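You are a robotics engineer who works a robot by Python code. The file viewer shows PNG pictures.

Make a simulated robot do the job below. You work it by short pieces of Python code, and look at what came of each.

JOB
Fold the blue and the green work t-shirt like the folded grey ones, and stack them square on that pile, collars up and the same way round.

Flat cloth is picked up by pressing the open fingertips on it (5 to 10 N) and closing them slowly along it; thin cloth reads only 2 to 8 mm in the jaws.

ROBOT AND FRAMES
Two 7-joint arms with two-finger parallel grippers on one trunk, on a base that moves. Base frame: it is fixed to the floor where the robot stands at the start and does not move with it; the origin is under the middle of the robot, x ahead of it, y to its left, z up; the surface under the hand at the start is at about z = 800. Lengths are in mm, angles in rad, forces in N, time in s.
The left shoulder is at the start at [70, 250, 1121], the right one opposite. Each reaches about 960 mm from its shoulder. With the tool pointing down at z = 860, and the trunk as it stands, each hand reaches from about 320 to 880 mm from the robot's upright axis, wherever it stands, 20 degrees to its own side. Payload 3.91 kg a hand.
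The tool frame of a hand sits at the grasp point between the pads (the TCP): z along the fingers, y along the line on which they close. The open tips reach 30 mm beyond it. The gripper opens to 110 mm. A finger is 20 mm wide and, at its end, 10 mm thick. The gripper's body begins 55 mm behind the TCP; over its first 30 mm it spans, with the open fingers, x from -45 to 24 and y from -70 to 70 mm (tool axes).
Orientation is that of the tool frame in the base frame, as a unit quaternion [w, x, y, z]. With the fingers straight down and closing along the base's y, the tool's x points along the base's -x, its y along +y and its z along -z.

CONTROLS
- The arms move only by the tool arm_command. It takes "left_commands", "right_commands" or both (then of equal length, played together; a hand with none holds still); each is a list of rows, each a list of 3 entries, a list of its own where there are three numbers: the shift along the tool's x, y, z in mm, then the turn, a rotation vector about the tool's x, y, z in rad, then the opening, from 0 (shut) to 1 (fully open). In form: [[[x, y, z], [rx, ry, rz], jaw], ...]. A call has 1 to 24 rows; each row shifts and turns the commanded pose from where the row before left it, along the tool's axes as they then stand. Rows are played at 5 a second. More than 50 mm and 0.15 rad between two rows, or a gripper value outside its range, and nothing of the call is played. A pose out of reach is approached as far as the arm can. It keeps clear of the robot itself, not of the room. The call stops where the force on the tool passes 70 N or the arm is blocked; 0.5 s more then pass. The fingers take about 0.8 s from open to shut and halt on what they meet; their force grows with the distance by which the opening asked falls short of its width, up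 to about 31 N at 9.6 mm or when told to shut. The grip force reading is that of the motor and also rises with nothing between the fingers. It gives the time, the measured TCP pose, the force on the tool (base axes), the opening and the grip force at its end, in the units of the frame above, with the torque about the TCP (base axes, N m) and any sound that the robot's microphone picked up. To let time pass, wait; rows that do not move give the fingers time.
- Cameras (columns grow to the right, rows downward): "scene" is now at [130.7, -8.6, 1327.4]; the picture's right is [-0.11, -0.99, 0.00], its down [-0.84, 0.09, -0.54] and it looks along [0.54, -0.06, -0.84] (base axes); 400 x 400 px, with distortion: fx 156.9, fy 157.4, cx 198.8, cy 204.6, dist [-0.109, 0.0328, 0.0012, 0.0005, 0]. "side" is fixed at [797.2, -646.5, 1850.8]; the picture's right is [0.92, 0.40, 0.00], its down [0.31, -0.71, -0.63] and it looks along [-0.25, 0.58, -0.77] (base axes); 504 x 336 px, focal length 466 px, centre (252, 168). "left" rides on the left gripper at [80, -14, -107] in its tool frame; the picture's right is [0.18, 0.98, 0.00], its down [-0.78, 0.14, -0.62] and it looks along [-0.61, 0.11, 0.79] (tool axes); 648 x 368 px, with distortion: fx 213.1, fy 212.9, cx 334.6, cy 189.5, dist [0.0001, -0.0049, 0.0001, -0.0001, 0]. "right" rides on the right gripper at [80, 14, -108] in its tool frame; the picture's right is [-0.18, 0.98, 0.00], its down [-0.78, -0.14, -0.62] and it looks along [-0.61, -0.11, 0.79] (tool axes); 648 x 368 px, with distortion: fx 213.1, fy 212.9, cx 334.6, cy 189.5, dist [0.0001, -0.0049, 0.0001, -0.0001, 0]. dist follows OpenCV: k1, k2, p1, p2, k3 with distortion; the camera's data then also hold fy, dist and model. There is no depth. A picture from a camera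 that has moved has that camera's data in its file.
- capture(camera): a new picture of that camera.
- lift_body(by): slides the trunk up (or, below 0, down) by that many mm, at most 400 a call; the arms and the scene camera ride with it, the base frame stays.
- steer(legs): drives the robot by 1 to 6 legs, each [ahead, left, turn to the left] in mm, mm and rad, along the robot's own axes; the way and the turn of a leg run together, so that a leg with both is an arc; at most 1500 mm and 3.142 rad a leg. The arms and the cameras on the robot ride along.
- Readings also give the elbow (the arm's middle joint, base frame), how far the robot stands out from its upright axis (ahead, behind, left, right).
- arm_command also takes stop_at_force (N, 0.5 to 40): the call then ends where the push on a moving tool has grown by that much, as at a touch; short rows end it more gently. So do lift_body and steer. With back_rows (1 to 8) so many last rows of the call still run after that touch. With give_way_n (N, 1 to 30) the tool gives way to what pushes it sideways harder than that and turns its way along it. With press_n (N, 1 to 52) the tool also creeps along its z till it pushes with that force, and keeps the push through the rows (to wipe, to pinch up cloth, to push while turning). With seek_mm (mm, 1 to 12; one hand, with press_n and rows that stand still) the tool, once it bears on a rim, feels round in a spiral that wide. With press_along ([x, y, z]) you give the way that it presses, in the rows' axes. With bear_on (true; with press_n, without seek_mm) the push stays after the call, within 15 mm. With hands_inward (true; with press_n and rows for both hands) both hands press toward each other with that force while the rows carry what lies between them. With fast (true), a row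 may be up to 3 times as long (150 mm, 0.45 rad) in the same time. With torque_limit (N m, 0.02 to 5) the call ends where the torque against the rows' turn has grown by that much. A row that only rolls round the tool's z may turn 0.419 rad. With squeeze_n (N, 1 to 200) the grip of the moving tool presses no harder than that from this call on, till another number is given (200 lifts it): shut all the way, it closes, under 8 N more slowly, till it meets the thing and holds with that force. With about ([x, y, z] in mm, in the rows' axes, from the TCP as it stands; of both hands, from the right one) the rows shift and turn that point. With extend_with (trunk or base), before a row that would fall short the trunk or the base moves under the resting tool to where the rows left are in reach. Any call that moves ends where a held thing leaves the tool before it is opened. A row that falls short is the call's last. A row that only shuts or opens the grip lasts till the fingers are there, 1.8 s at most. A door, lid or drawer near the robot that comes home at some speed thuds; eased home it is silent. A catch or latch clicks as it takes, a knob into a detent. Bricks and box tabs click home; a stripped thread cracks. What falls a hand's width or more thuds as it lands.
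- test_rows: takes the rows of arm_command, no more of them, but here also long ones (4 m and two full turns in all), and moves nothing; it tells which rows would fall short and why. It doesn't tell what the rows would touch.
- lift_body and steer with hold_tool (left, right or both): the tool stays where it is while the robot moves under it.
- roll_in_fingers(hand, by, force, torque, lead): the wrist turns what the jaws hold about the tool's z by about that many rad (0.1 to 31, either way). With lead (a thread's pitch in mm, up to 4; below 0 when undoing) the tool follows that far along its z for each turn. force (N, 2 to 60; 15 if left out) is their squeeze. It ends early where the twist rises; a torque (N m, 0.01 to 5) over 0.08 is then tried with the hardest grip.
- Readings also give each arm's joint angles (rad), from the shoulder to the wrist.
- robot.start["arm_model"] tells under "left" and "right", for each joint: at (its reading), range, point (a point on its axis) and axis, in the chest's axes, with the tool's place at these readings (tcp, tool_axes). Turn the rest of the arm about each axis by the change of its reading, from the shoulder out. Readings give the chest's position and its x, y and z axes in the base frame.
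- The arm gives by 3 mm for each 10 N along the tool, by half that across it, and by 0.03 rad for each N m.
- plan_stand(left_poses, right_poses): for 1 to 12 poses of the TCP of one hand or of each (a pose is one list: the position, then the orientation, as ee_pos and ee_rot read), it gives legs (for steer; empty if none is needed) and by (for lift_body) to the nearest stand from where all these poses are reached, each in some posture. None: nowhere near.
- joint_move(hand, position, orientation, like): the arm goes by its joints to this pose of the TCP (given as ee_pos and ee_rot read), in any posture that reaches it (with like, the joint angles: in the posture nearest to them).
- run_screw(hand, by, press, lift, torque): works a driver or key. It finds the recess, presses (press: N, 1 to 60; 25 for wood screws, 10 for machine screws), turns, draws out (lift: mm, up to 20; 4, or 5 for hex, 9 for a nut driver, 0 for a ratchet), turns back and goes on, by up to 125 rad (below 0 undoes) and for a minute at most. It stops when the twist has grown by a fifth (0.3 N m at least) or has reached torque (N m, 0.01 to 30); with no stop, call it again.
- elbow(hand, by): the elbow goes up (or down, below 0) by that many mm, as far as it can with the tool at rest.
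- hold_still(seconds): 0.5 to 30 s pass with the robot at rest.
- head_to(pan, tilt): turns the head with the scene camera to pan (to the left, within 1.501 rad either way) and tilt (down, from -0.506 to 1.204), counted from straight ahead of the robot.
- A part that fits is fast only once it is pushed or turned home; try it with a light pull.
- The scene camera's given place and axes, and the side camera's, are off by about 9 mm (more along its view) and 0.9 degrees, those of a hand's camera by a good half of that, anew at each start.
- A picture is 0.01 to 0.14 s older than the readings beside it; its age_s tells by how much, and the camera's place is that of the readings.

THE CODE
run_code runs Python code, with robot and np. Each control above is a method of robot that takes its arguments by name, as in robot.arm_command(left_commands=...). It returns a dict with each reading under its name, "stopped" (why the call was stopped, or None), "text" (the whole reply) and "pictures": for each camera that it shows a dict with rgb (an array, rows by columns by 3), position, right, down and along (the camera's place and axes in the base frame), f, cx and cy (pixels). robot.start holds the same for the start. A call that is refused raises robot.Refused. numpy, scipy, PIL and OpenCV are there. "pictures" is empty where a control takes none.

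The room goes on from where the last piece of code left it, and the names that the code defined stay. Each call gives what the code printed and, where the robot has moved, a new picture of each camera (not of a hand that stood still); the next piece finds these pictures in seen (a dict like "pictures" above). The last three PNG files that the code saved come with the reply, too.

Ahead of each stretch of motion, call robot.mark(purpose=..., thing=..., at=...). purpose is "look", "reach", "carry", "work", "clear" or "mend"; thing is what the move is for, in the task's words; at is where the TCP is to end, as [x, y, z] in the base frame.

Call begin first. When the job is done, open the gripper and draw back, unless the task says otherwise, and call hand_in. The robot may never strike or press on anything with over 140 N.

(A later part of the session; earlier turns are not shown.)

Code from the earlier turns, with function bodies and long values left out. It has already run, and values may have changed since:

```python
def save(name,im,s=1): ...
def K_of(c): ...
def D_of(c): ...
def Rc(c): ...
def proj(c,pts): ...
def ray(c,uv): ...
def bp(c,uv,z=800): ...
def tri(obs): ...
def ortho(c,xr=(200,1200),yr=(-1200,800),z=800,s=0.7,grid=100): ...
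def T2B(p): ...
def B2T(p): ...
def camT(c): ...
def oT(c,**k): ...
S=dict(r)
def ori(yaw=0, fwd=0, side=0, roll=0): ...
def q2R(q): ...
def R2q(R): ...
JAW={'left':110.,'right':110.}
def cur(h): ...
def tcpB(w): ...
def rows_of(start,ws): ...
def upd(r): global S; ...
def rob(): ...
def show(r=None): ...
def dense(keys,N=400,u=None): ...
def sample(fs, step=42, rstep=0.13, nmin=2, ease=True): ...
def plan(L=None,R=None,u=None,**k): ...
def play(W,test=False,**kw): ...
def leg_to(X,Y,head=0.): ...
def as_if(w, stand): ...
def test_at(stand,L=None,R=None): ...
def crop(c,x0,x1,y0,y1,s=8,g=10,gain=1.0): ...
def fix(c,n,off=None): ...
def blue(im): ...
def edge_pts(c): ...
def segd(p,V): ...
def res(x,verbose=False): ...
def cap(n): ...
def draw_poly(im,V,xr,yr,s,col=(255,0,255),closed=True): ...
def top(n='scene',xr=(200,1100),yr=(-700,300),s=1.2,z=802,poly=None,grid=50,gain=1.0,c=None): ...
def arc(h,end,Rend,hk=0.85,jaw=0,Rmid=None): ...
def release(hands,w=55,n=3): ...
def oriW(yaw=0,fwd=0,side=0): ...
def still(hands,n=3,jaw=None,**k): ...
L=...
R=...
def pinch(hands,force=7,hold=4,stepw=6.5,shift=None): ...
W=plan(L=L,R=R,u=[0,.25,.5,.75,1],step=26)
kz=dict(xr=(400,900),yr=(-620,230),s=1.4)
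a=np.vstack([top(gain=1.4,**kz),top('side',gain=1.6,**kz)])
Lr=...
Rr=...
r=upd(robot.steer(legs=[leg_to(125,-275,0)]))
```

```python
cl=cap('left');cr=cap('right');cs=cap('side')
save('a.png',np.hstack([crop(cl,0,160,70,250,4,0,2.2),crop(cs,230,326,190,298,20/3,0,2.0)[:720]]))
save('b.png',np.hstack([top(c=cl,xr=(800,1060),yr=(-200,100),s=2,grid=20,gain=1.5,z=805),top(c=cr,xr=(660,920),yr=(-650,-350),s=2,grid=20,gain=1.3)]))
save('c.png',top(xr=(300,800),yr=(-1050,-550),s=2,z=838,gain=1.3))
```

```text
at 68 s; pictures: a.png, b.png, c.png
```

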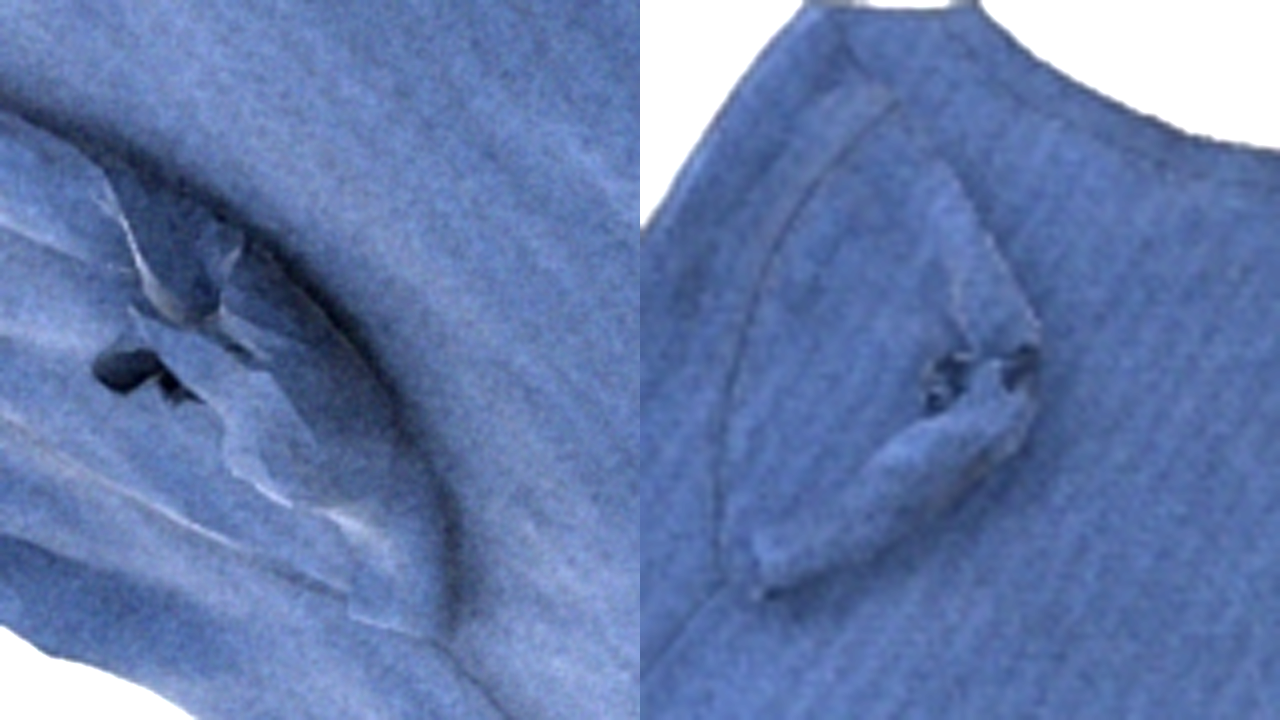

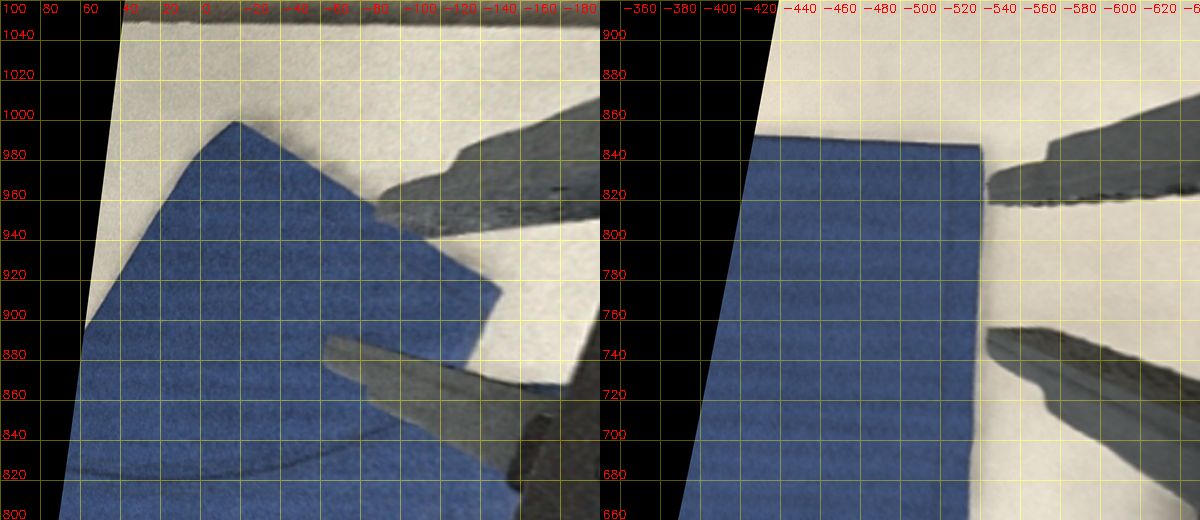

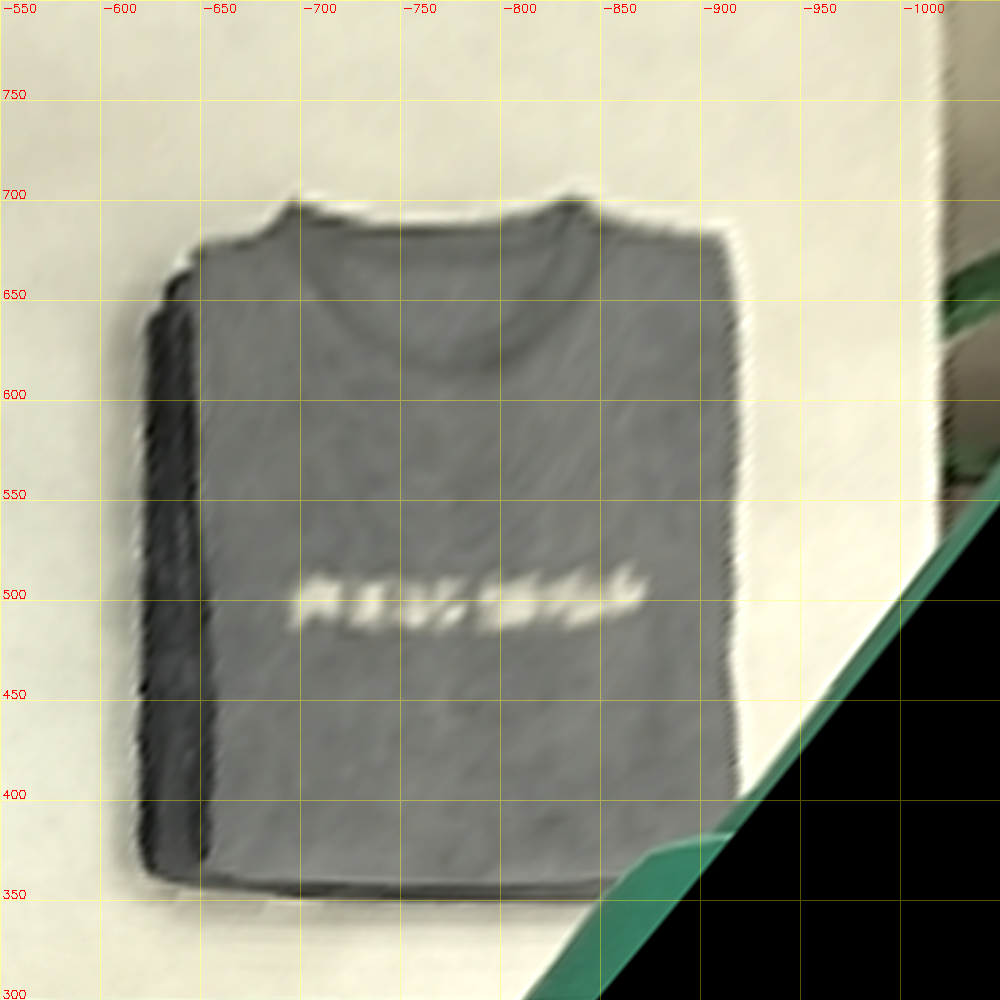

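```python
Lg=((951,-55,812),oriW(-115,5),32);Rg=((828,-526,807),oriW(-90),32)
W=plan(L=[((946,-53,840),oriW(-115,5),32),Lg],R=[((824,-524,835),oriW(-90),32),Rg],step=25)
t=play(W,test=True)
if 'short' not in t['text']:
    r=play(W);show(r)
    r=pinch(['left','right'],hold=5,shift={'left':(-12,5.5,0),'right':(-13,0,0)});show(r)
    save('a.png',top(gain=1.3))
    save('b.png',np.vstack([crop(cap('left'),180,500,60,240,4,0,1.7),crop(cap('right'),180,500,60,240,4,0,1.7)]))
```

```text
5 rows: every row is in reach
left tip [950.2 -55.3 812.4] z-axis [ 0.09 -0.   -1.  ] w 33.8 gf 0.1 F [0.2, -0.3, 0.6]
right tip [ 827.5 -526.1  807.2] z-axis [-0.  0. -1.] w 31.8 gf 0.0 F [0.1, 0.2, 0.2]
t 69.6 stopped None robot [ 1.25617e+02 -2.68850e+02 -4.00000e-03] chest z 1121.0
left tip [939.5 -50.2 807.5] z-axis [ 0.09 -0.   -1.  ] w 3.7 gf 30.8 F [1.2, -1.1, 6.1]
right tip [ 815.2 -525.4  800.2] z-axis [ 0.  0. -1.] w 4.8 gf 6.6 F [1.3, 1.1, 7.6]
t 72.0 stopped None robot [ 1.25617e+02 -2.68850e+02 -4.00000e-03] chest z 1120.9
at 72 s; pictures: scene, right, left, side, a.png, b.png
```

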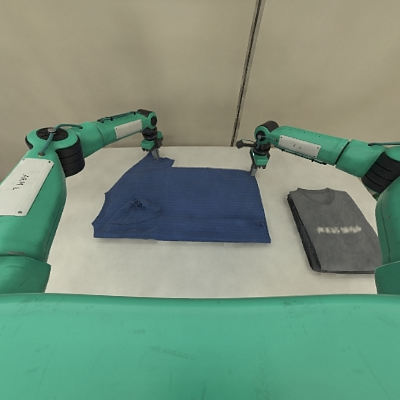

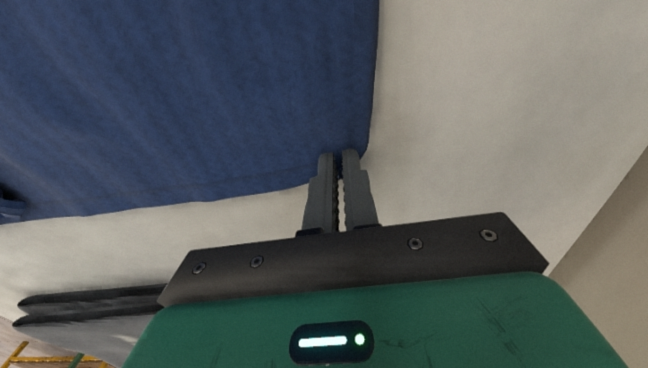

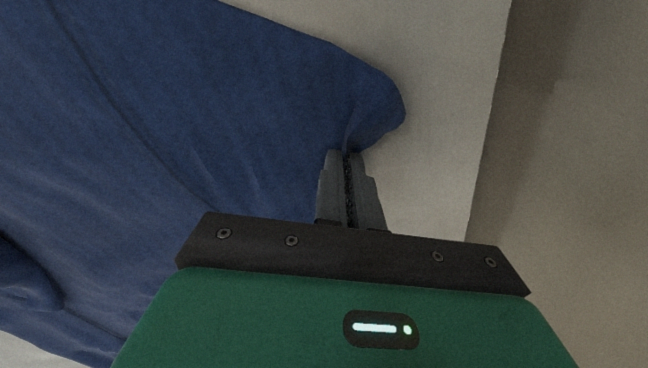

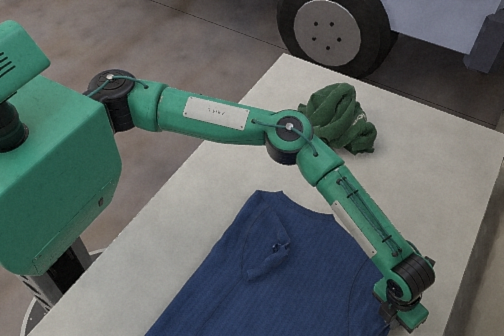

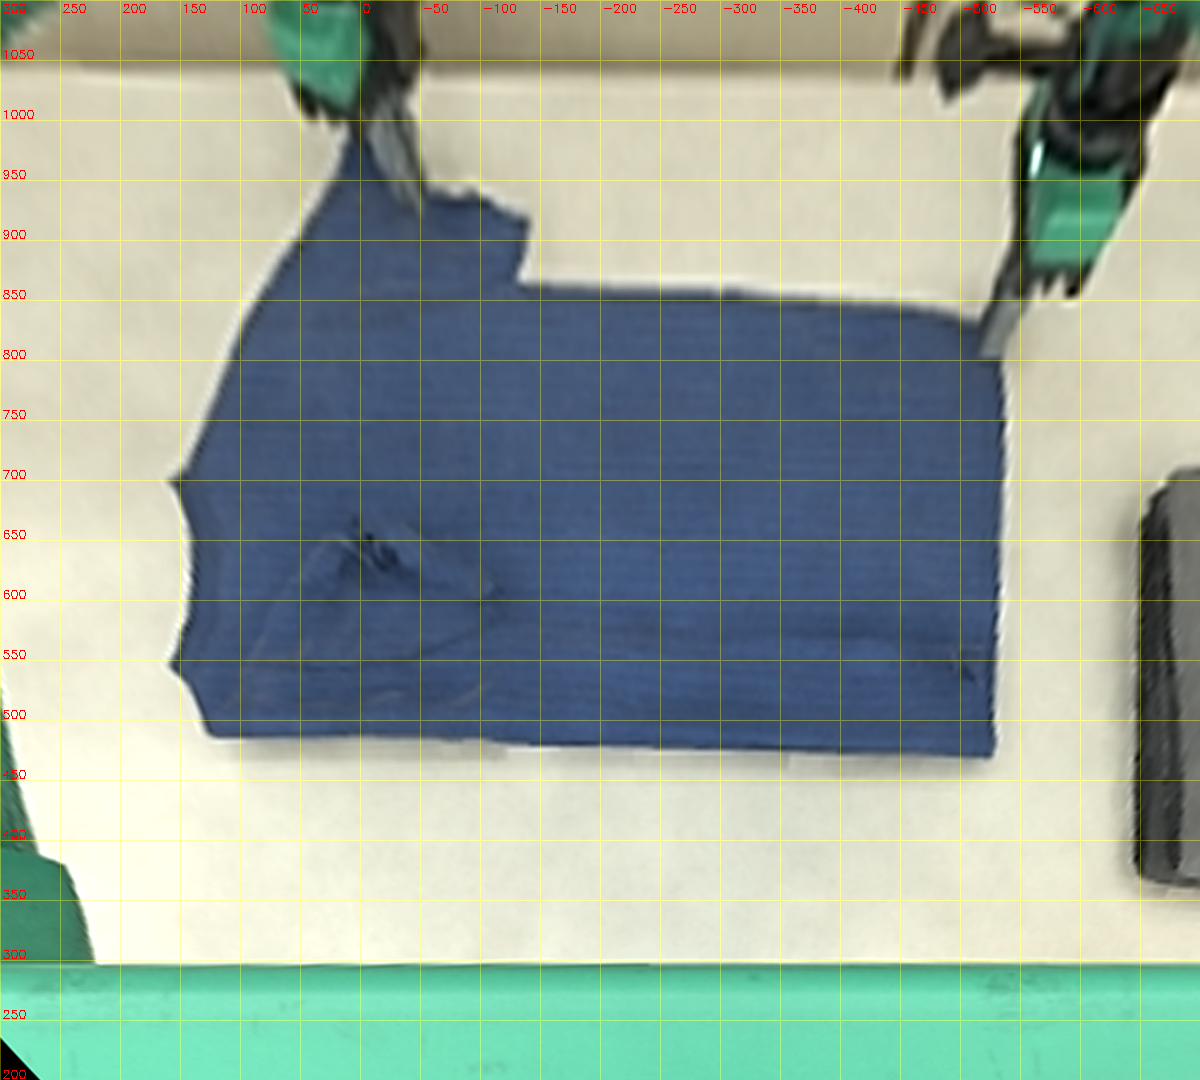

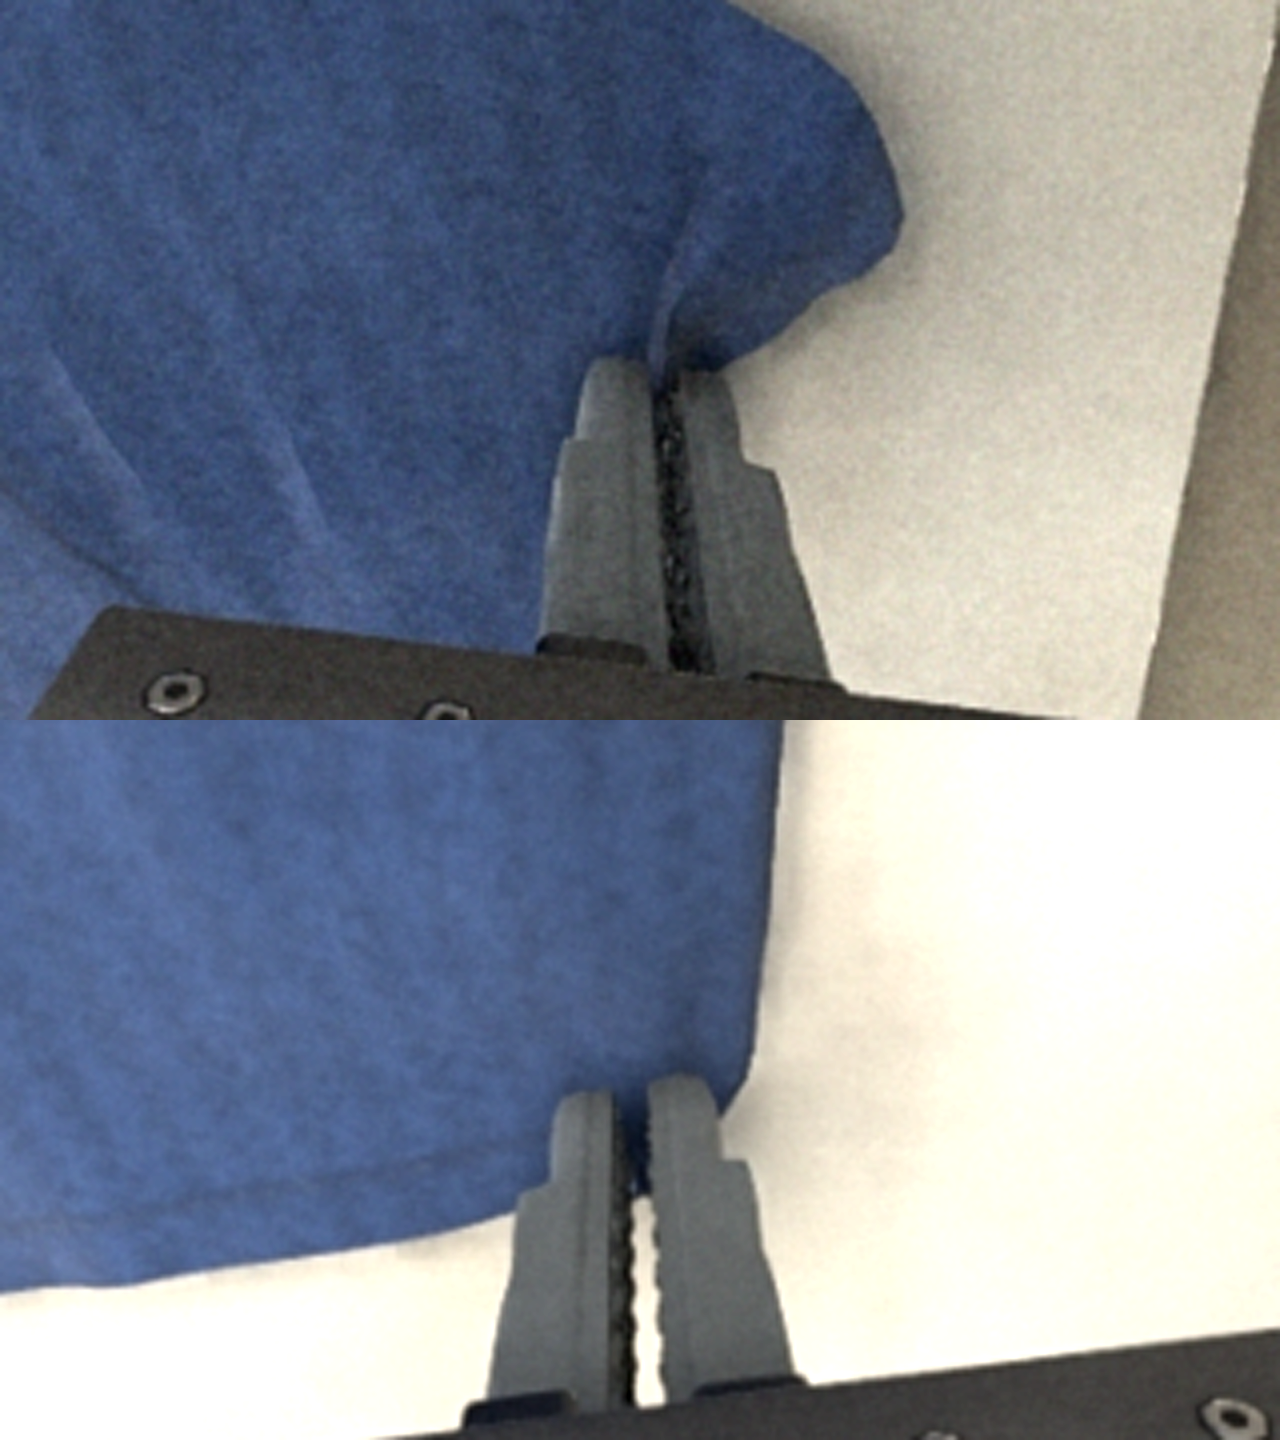

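```python
def pinch(hands,force=7,hold=4,stepw=6.5,shift=None,last=14):
    kw={};n=max(2,int(round((max(JAW[h] for h in hands)-last)/stepw)))
    for h in hands:
        js=list(np.linspace(JAW[h],last,n+1)[1:])
        d=np.zeros(3) if not shift or h not in shift else cur(h)[1].T@np.array(shift[h],float)
        Z=[[0,0,0],[0,0,0]]
        kw[h+'_commands']=[Z+[JAW[h]/110]]*hold+[[[float(a) for a in d/n],[0,0,0],float(j/110)] for j in js]+[Z+[last/110]]+[Z+[0.0]]*3
    r=upd(robot.arm_command(press_n=force,**kw))
    for h in hands: JAW[h]=0
    return r
rows=[[[0,0,0],[0,0,0],j] for j in (0.065,0.0,0.0)]
r=upd(robot.arm_command(right_commands=rows));show(r)
L=[((858,-48,912),oriW(-105,5),0),((760,-46,975),oriW(-92,10),0),((672,-45,908),oriW(-82,18),0),((592,-45,842),oriW(-75,22),0)]
R=[((784,-525,840),oriW(-90,0),0),((743,-523,864),oriW(-90,8),0),((708,-522,844),oriW(-90,22),0),((682,-521,824),oriW(-90,30),0)]
W=plan(L=L,R=R,u=[0,.25,.5,.75,1],step=26)
t=play(W,test=True)
if 'short' not in t['text'] and S['right_grasp_force']>20:
    robot.mark(purpose="work",thing="blue t-shirt, fold the far side in",at=tcpB(L[-1]))
    r=play({h:w[:5] for h,w in W.items()});show(r)
    Wrest={h:w[5:] for h,w in W.items()}
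```

```text
left tip [939.6 -50.3 807.5] z-axis [ 0.09 -0.   -1.  ] w 3.7 gf 31.1 F [0.7, -0.4, 6.2]
right tip [ 815.2 -525.2  800.6] z-axis [ 0.  0. -1.] w 3.2 gf 23.8 F [-0.1, -0.1, 2.0]
t 73.4 stopped None robot [ 1.25617e+02 -2.68850e+02 -4.00000e-03] chest z 1120.9
20 rows: every row is in reach
left tip [872.8 -47.8 894.3] z-axis [ 0.09  0.   -1.  ] w 3.7 gf 31.0 F [0.2, -0.2, 0.3]
right tip [ 789.4 -525.9  830.1] z-axis [-0. -0. -1.] w 3.2 gf 24.0 F [0.0, 0.3, 0.0]
t 75.1 stopped None robot [ 1.25617e+02 -2.68850e+02 -4.00000e-03] chest z 1120.7
at 75 s; pictures: scene, right, left, side
```

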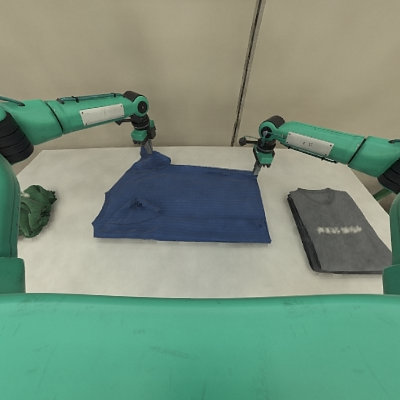

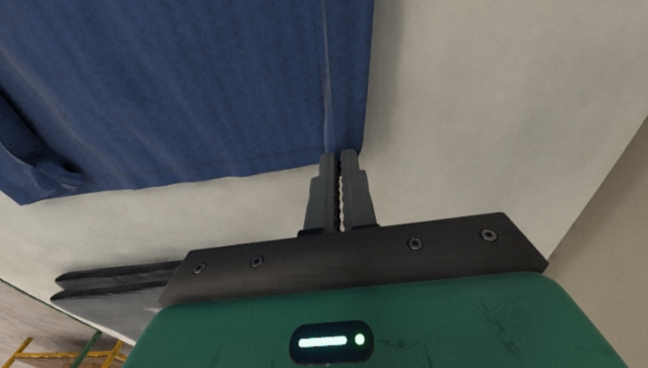

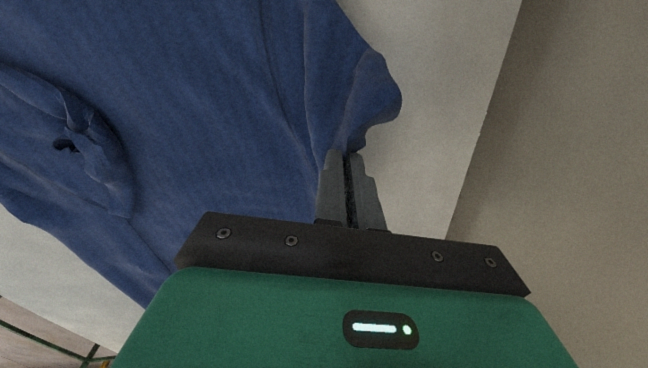

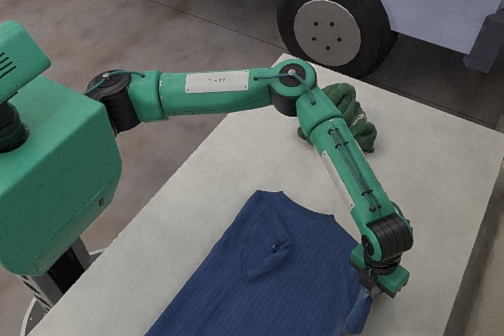

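```python
r=play(Wrest);show(r)
save('a.png',np.vstack([top(gain=1.4,**kz),top('side',gain=1.6,**kz)]))
```

```text
left tip [591.  -45.2 843.5] z-axis [ 0.37 -0.   -0.93] w 3.6 gf 31.0 F [0.4, -0.6, 0.5]
right tip [ 682.7 -521.4  824.1] z-axis [ 0.5   0.   -0.86] w 3.1 gf 23.1 F [-0.1, 0.2, 0.1]
t 79.4 stopped None robot [ 1.25617e+02 -2.68850e+02 -4.00000e-03] chest z 1121.8
at 80 s; pictures: scene, right, left, side, a.png
```

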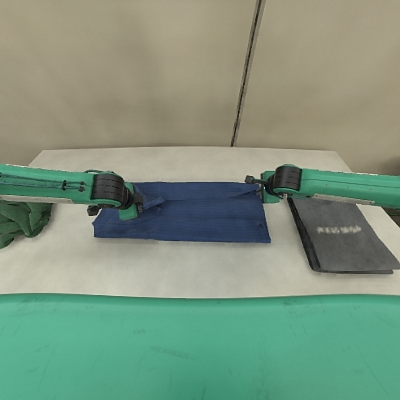

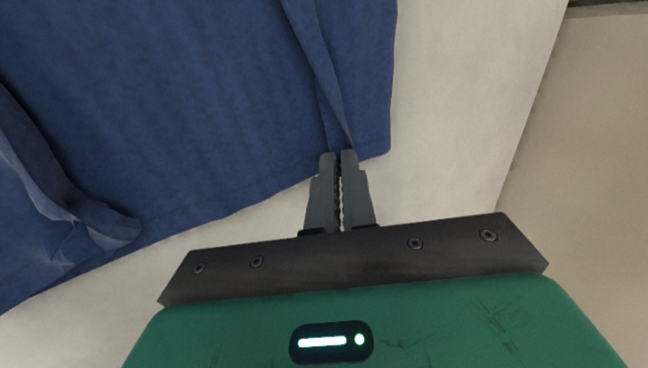

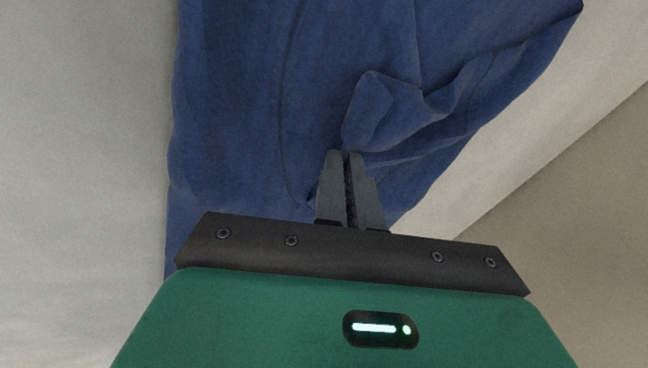

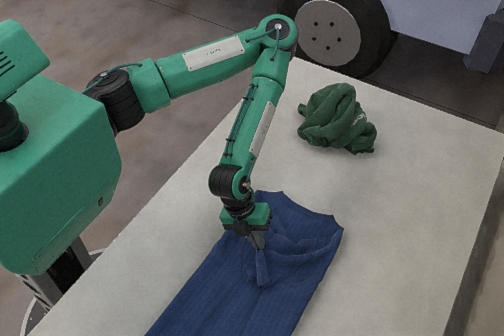

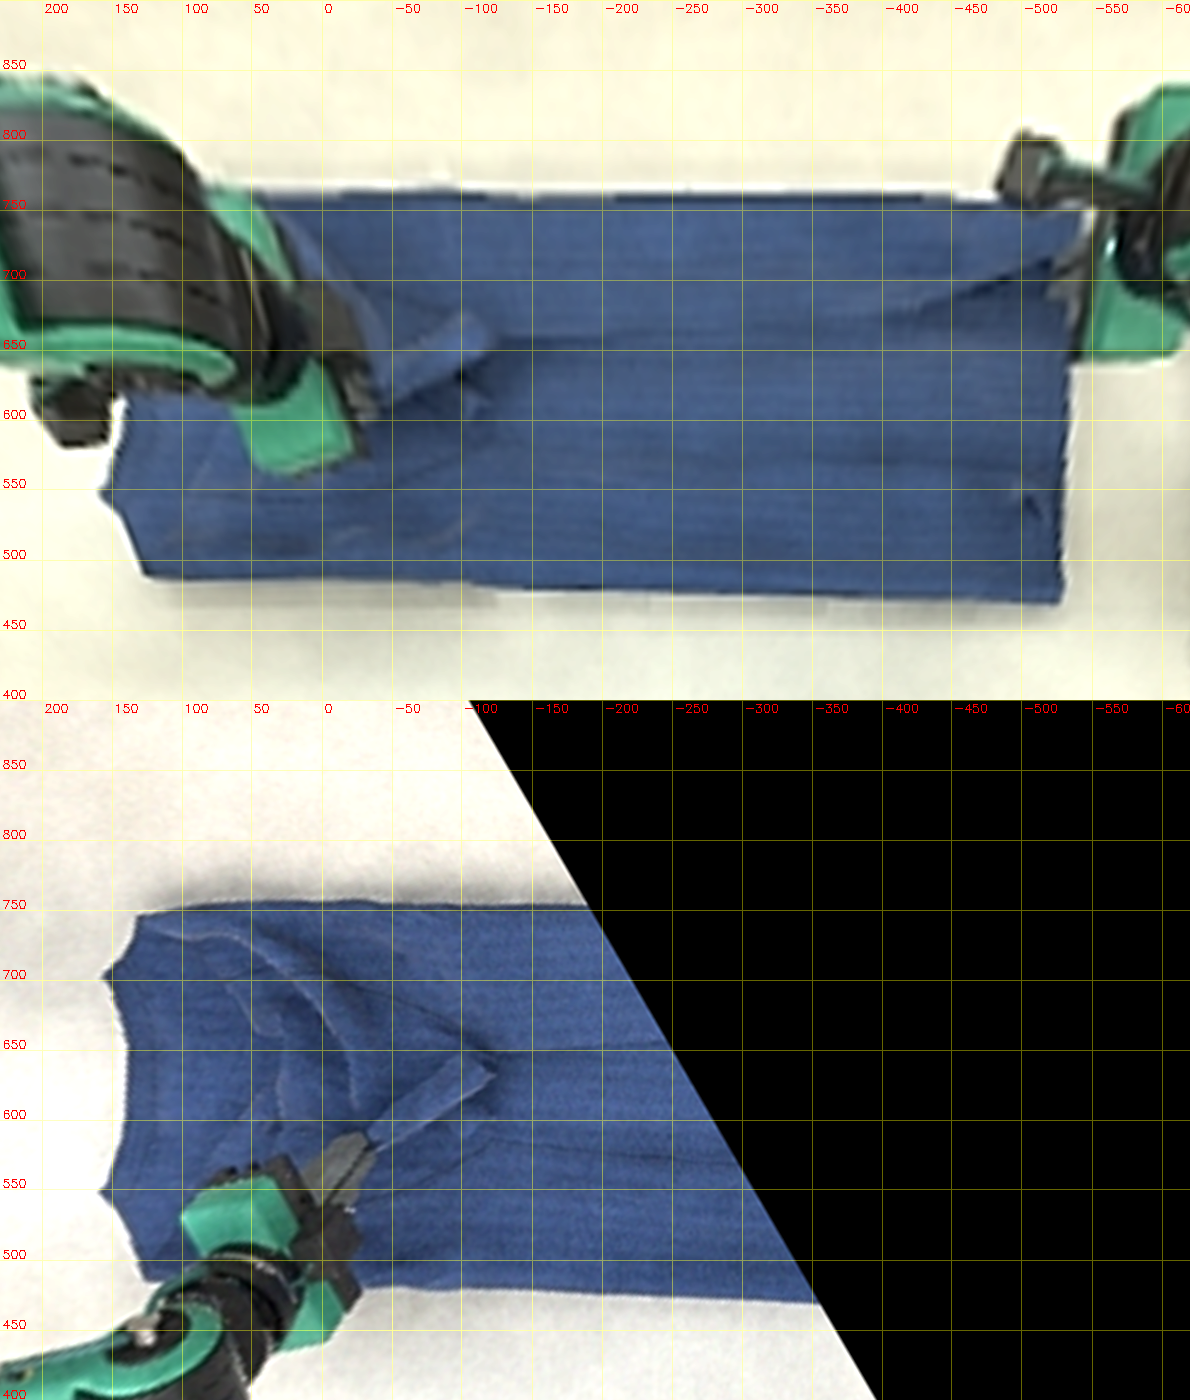

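```python
Lr=[((589,-45,842),oriW(-75,22),0),((587,-45,841),oriW(-75,22),0),((584,-45,841),oriW(-75,21),14),((577,-43,840),oriW(-75,17),28),((562,-38,838),oriW(-73,11),30),((543,-32,838),oriW(-70,5),30),((527,-24,848),oriW(-65,0),34),((518,-10,868),oriW(-58,-3),37),((515,8,888),oriW(-51,-5),37)]
Rr=[((674,-521,823),oriW(-90,31),0),((667,-521,821),oriW(-90,32),0),((664,-521,821),oriW(-90,32),14),((657,-521,821),oriW(-90,29),28),((642,-521,819),oriW(-90,24),30),((624,-521,819),oriW(-90,18),30),((606,-519,832),oriW(-86,12),34),((592,-508,858),oriW(-80,7),37),((580,-490,885),oriW(-74,2),37)]
W={'left':Lr,'right':Rr}
t=play(W,test=True)
if 'short' not in t['text']:
    robot.mark(purpose="clear",thing="blue t-shirt, far flap",at=tcpB(Lr[-1]))
    r=play(W);show(r)
    save('a.png',np.vstack([top(gain=1.4,**kz),top('side',gain=1.6,**kz)]))
```

```text
9 rows: every row is in reach
left tip [514.3   7.7 887.8] z-axis [-0.08 -0.   -1.  ] w 36.9 gf 0.0 F [0.2, -0.3, 0.0]
right tip [ 578.9 -490.   884.9] z-axis [ 0.04 -0.   -1.  ] w 37.2 gf 0.0 F [0.2, -0.4, -0.2]
t 83.0 stopped None robot [ 1.25617e+02 -2.68850e+02 -4.00000e-03] chest z 1121.1
at 83 s; pictures: scene, right, left, side, a.png
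```

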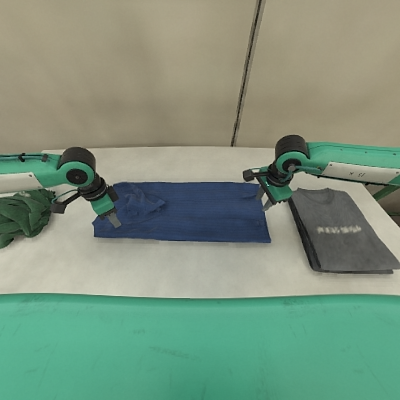

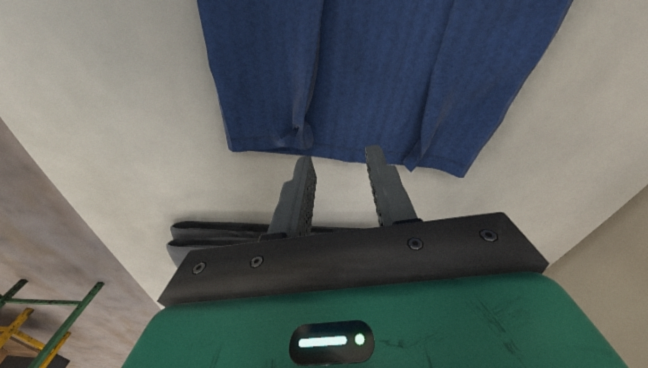

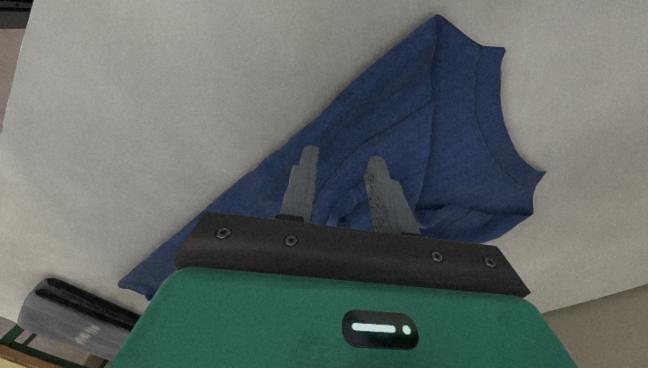

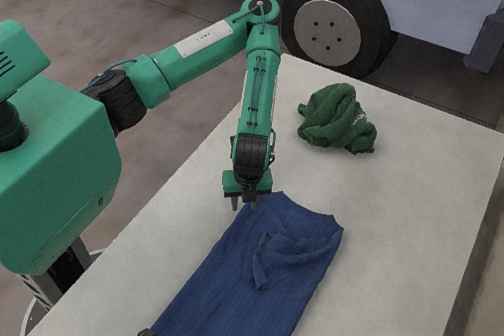

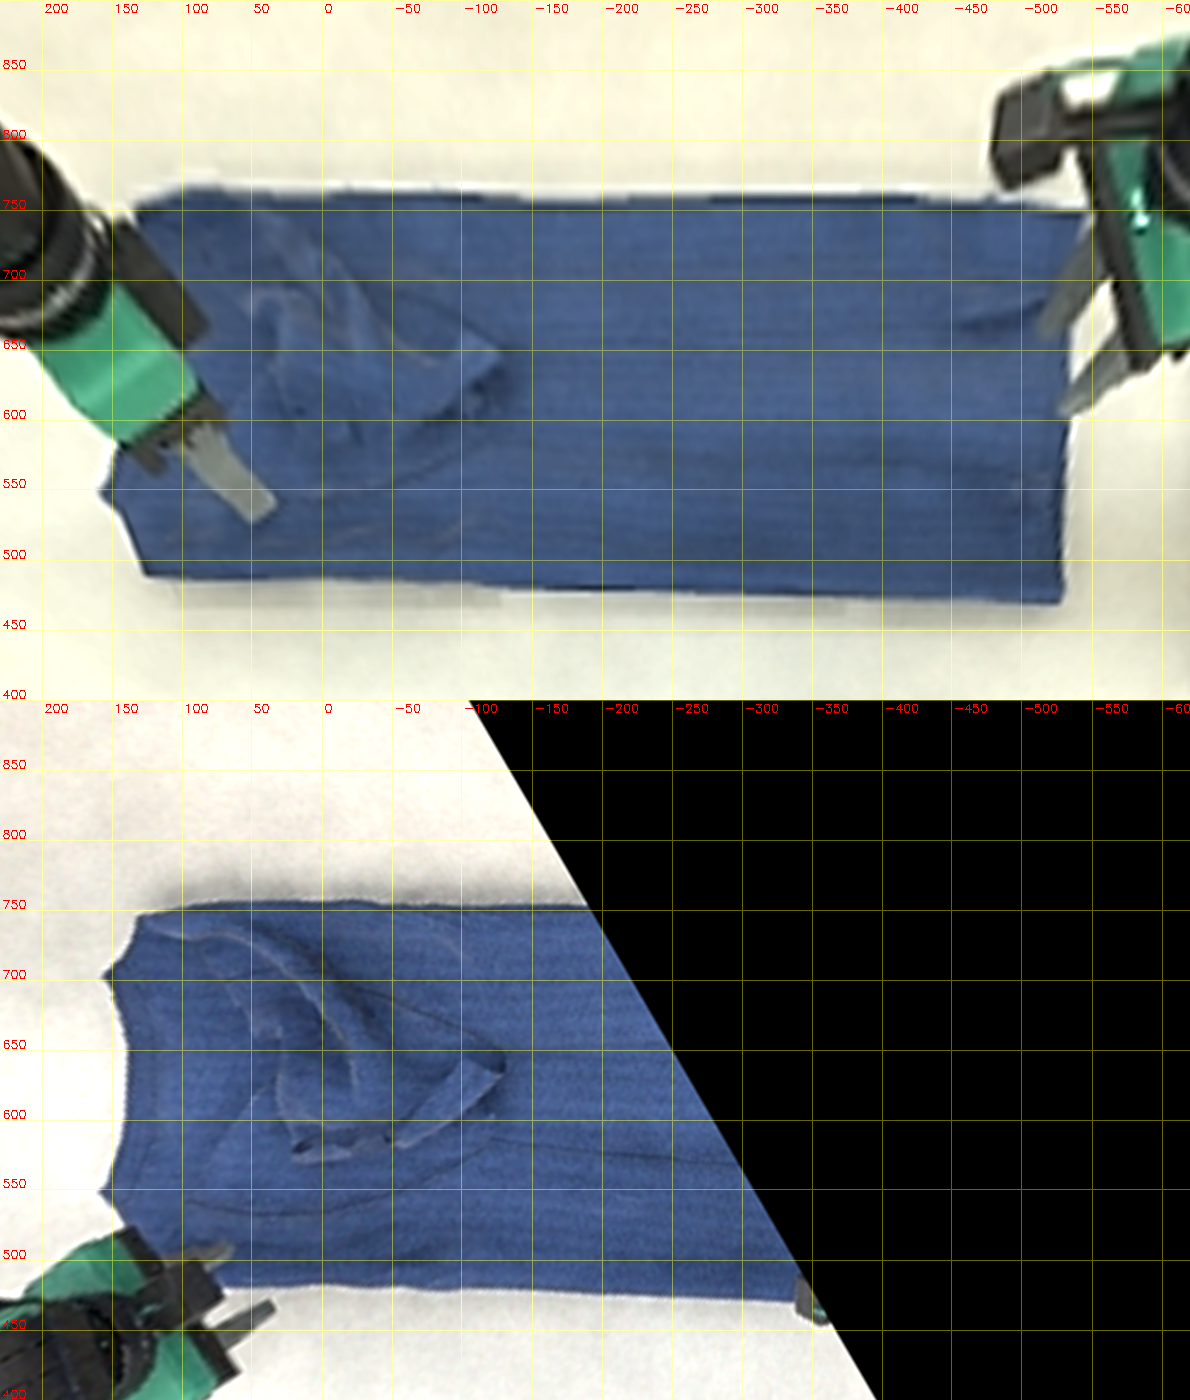

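```python
def half_keys(p0,p1,yaw=0,zap=None,tilt=30):
    p0=np.array(p0,float);p1=np.array(p1,float);d=np.linalg.norm((p1-p0)[:2])/2
    out=[]
    for a,hh,tl in((.21,.58,0),(.49,.95,.25),(.755,.52,.75),(1,0,1)):
        p=p0+(p1-p0)*a;p[2]=(p0[2]*(1-a)+p1[2]*a*(1 if a==1 else .99))+hh*d if False else p0[2]+(p1[2]-p0[2])*a**2+hh*d
        out.append((p,oriW(yaw,0,tilt*tl),0))
    return out
HL=[((729,112,860),oriW(0),40),((729,94,805),oriW(0),0)]+half_keys((729,94,805),(724,-500,828))
HR=[((503,107,860),oriW(0),40),((503,89,803),oriW(0),0)]+half_keys((503,89,803),(488,-490,826))
for st in [(126,-269,0),(170,-300,0),(150,-250,-.3),(130,-200,-.5),(150,-250,-.5)]:
    print(st);test_at(st,L=HL,R=HR)
```

```text
(126, -269, 0)
6 rows: left hand would fall short: row 6 (row 6: joint 2 at its end (1 is at the shoulder); short by 99.0 mm and 0.07 rad; no clear posture reaches the last pose from here; it does with the base 0.0 mm ahead and -200.0 to the left; with extend_with the robot looks for a place from which the rows are in reach)
right hand would fall short: row 1, 2, 3 (row 1: joint 2 at its end (1 is at the shoulder); short by 83.0 mm and 0.192 rad; another posture of the arm reaches the last pose; with extend_with the robot looks for a place from which the rows are in reach)
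(170, -300, 0)
6 rows: left hand would fall short: row 6 (row 6: joint 2, 6 at its end (1 is at the shoulder); short by 39.0 mm and 0.017 rad; no clear posture reaches the last pose from here; it does with the base 0.0 mm ahead and -100.0 to the left; it does with the tool turned by [-0.524, 0.07, 0.0] rad about the base axes; with extend_with the robot looks for a place from which the rows are in reach)
right hand would fall short: row 1, 2, 3, 6 (row 1: joint 2 at its end (1 is at the shoulder); short by 121.0 mm and 0.244 rad; the last pose is in reach with the trunk moved by 50.0 mm; with extend_with the robot looks for a place from which the rows are in reach)
(150, -250, -0.3)
6 rows: right hand would fall short: row 1, 2, 3, 4 (row 1: joint 2 at its end (1 is at the shoulder); short by 186.0 mm and 0.419 rad; another posture of the arm reaches the last pose; with extend_with the robot looks for a place from which the rows are in reach)
(130, -200, -0.5)
6 rows: right hand would fall short: row 1, 2, 3, 4 (row 1: joint 2 at its end (1 is at the shoulder); short by 209.0 mm and 0.506 rad; another posture of the arm reaches the last pose; with extend_with the robot looks for a place from which the rows are in reach)
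(150, -250, -0.5)
6 rows: right hand would fall short: row 1, 2, 3, 4 (row 1: joint 2 at its end (1 is at the shoulder); short by 258.0 mm and 0.611 rad; another posture of the arm reaches the last pose; with extend_with the robot looks for a place from which the rows are in reach)
at 83 s; pictures: scene, side
```

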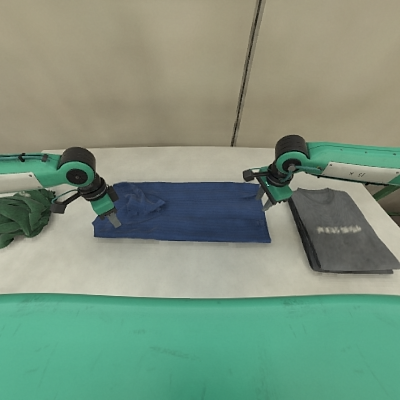

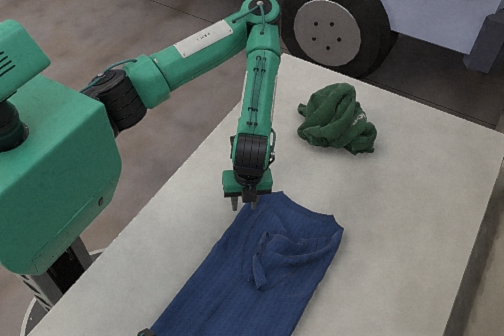

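```python
robot.mark(purpose="reach",thing="blue t-shirt, both shoulders",at=tcpB(((729,112,805),oriW(0),40)))
r=upd(robot.steer(legs=[leg_to(120,-130,0)]));show(r)
L=[((690,130,890),oriW(-15),40),((729,112,835),oriW(0),40)]
R=[((515,20,890),oriW(-12),40),((503,107,835),oriW(0),40)]
W=plan(L=L,R=R,u=[0,.75,1],step=45)
t=play(W,test=True)
if 'short' not in t['text']:
    r=play(W);show(r)
    save('a.png',np.hstack([top('left',xr=(620,820),yr=(10,210),s=3,grid=20,gain=1.6,z=804),top('right',xr=(420,620),yr=(10,210),s=3,grid=20,gain=1.5,z=804)]))
```

```text
left tip [506.7 148.1 887.3] z-axis [-0.08 -0.   -1.  ] w 36.9 gf 0.1 F [0.1, -0.5, 0.1]
right tip [ 574.3 -348.7  885. ] z-axis [ 0.04 -0.   -1.  ] w 37.2 gf 0.0 F [0.0, -0.3, 0.0]
t 85.0 stopped None robot [ 1.19427e+02 -1.34491e+02  8.00000e-03] chest z 1121.2
13 rows: every row is in reach
left tip [729.4 113.1 833.9] z-axis [-0. -0. -1.] w 40.0 gf 0.0 F [0.9, -0.4, 0.4]
right tip [503.1 108.2 834.8] z-axis [ 0. -0. -1.] w 40.3 gf 0.0 F [0.0, 0.1, 0.2]
t 88.1 stopped None robot [ 1.19438e+02 -1.34591e+02  8.00000e-03] chest z 1122.0
at 88 s; pictures: scene, right, left, side, a.png
```

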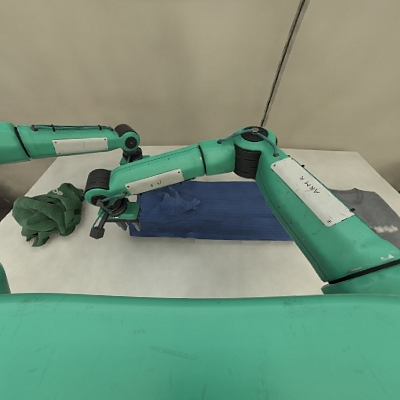

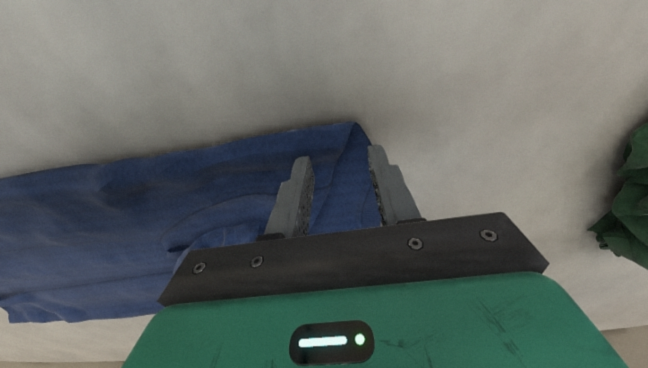

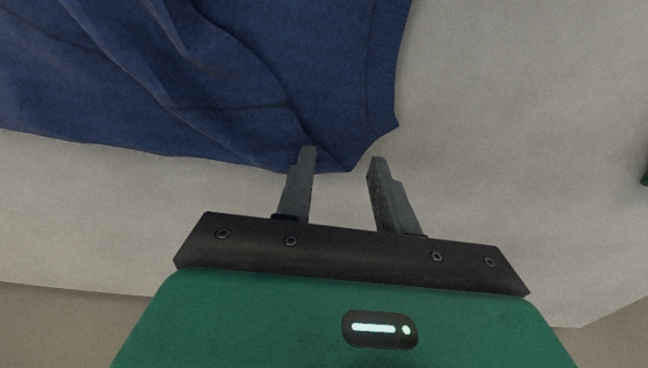

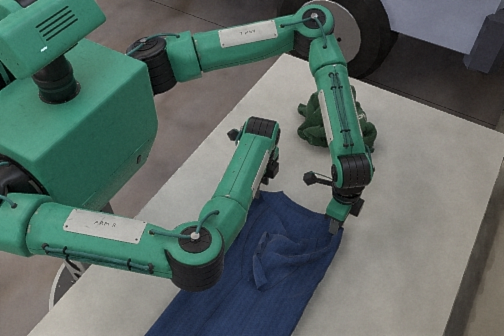

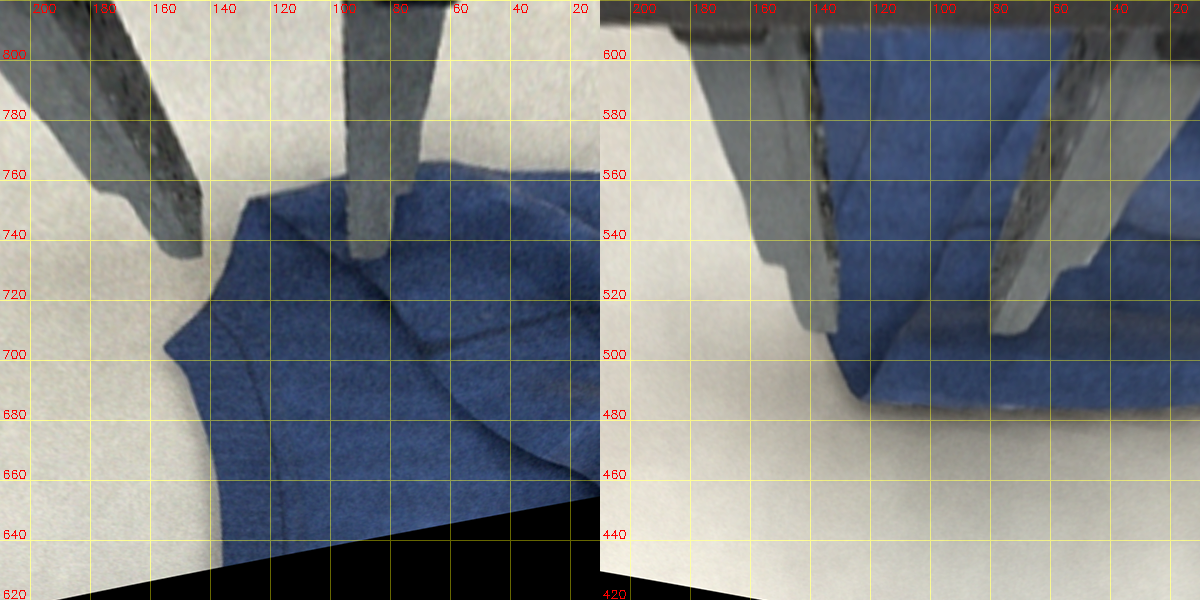

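```python
r=play(plan(L=[((739,104,813),oriW(0),42)],R=[((499,103,811),oriW(0),42)],step=20));show(r)
r=pinch(['left','right'],hold=5,shift={'left':(0,-14,0),'right':(0,-14,0)});show(r)
save('b.png',np.vstack([crop(cap('left'),180,500,60,240,4,0,1.9),crop(cap('right'),180,500,60,240,4,0,1.7)]))
```

```text
left tip [739.5 102.7 813.3] z-axis [-0.    0.01 -1.  ] w 42.8 gf 0.2 F [0.0, -0.4, 0.4]
right tip [499.5 101.5 810.6] z-axis [ 0. -0. -1.] w 40.3 gf 0.0 F [0.1, 0.0, -0.1]
t 90.4 stopped None robot [ 1.19438e+02 -1.34591e+02  8.00000e-03] chest z 1120.5
left tip [739.5  89.  807.8] z-axis [ 0.01  0.   -1.  ] w 2.0 gf 31.5 F [-0.6, -0.7, 7.5]
right tip [499.2  87.8 802.5] z-axis [-0.  0. -1.] w 5.3 gf 3.2 F [-0.4, 0.4, 6.1]
t 97.9 stopped None robot [ 1.19438e+02 -1.34591e+02  8.00000e-03] chest z 1120.6
at 98 s; pictures: scene, right, left, side, b.png
```

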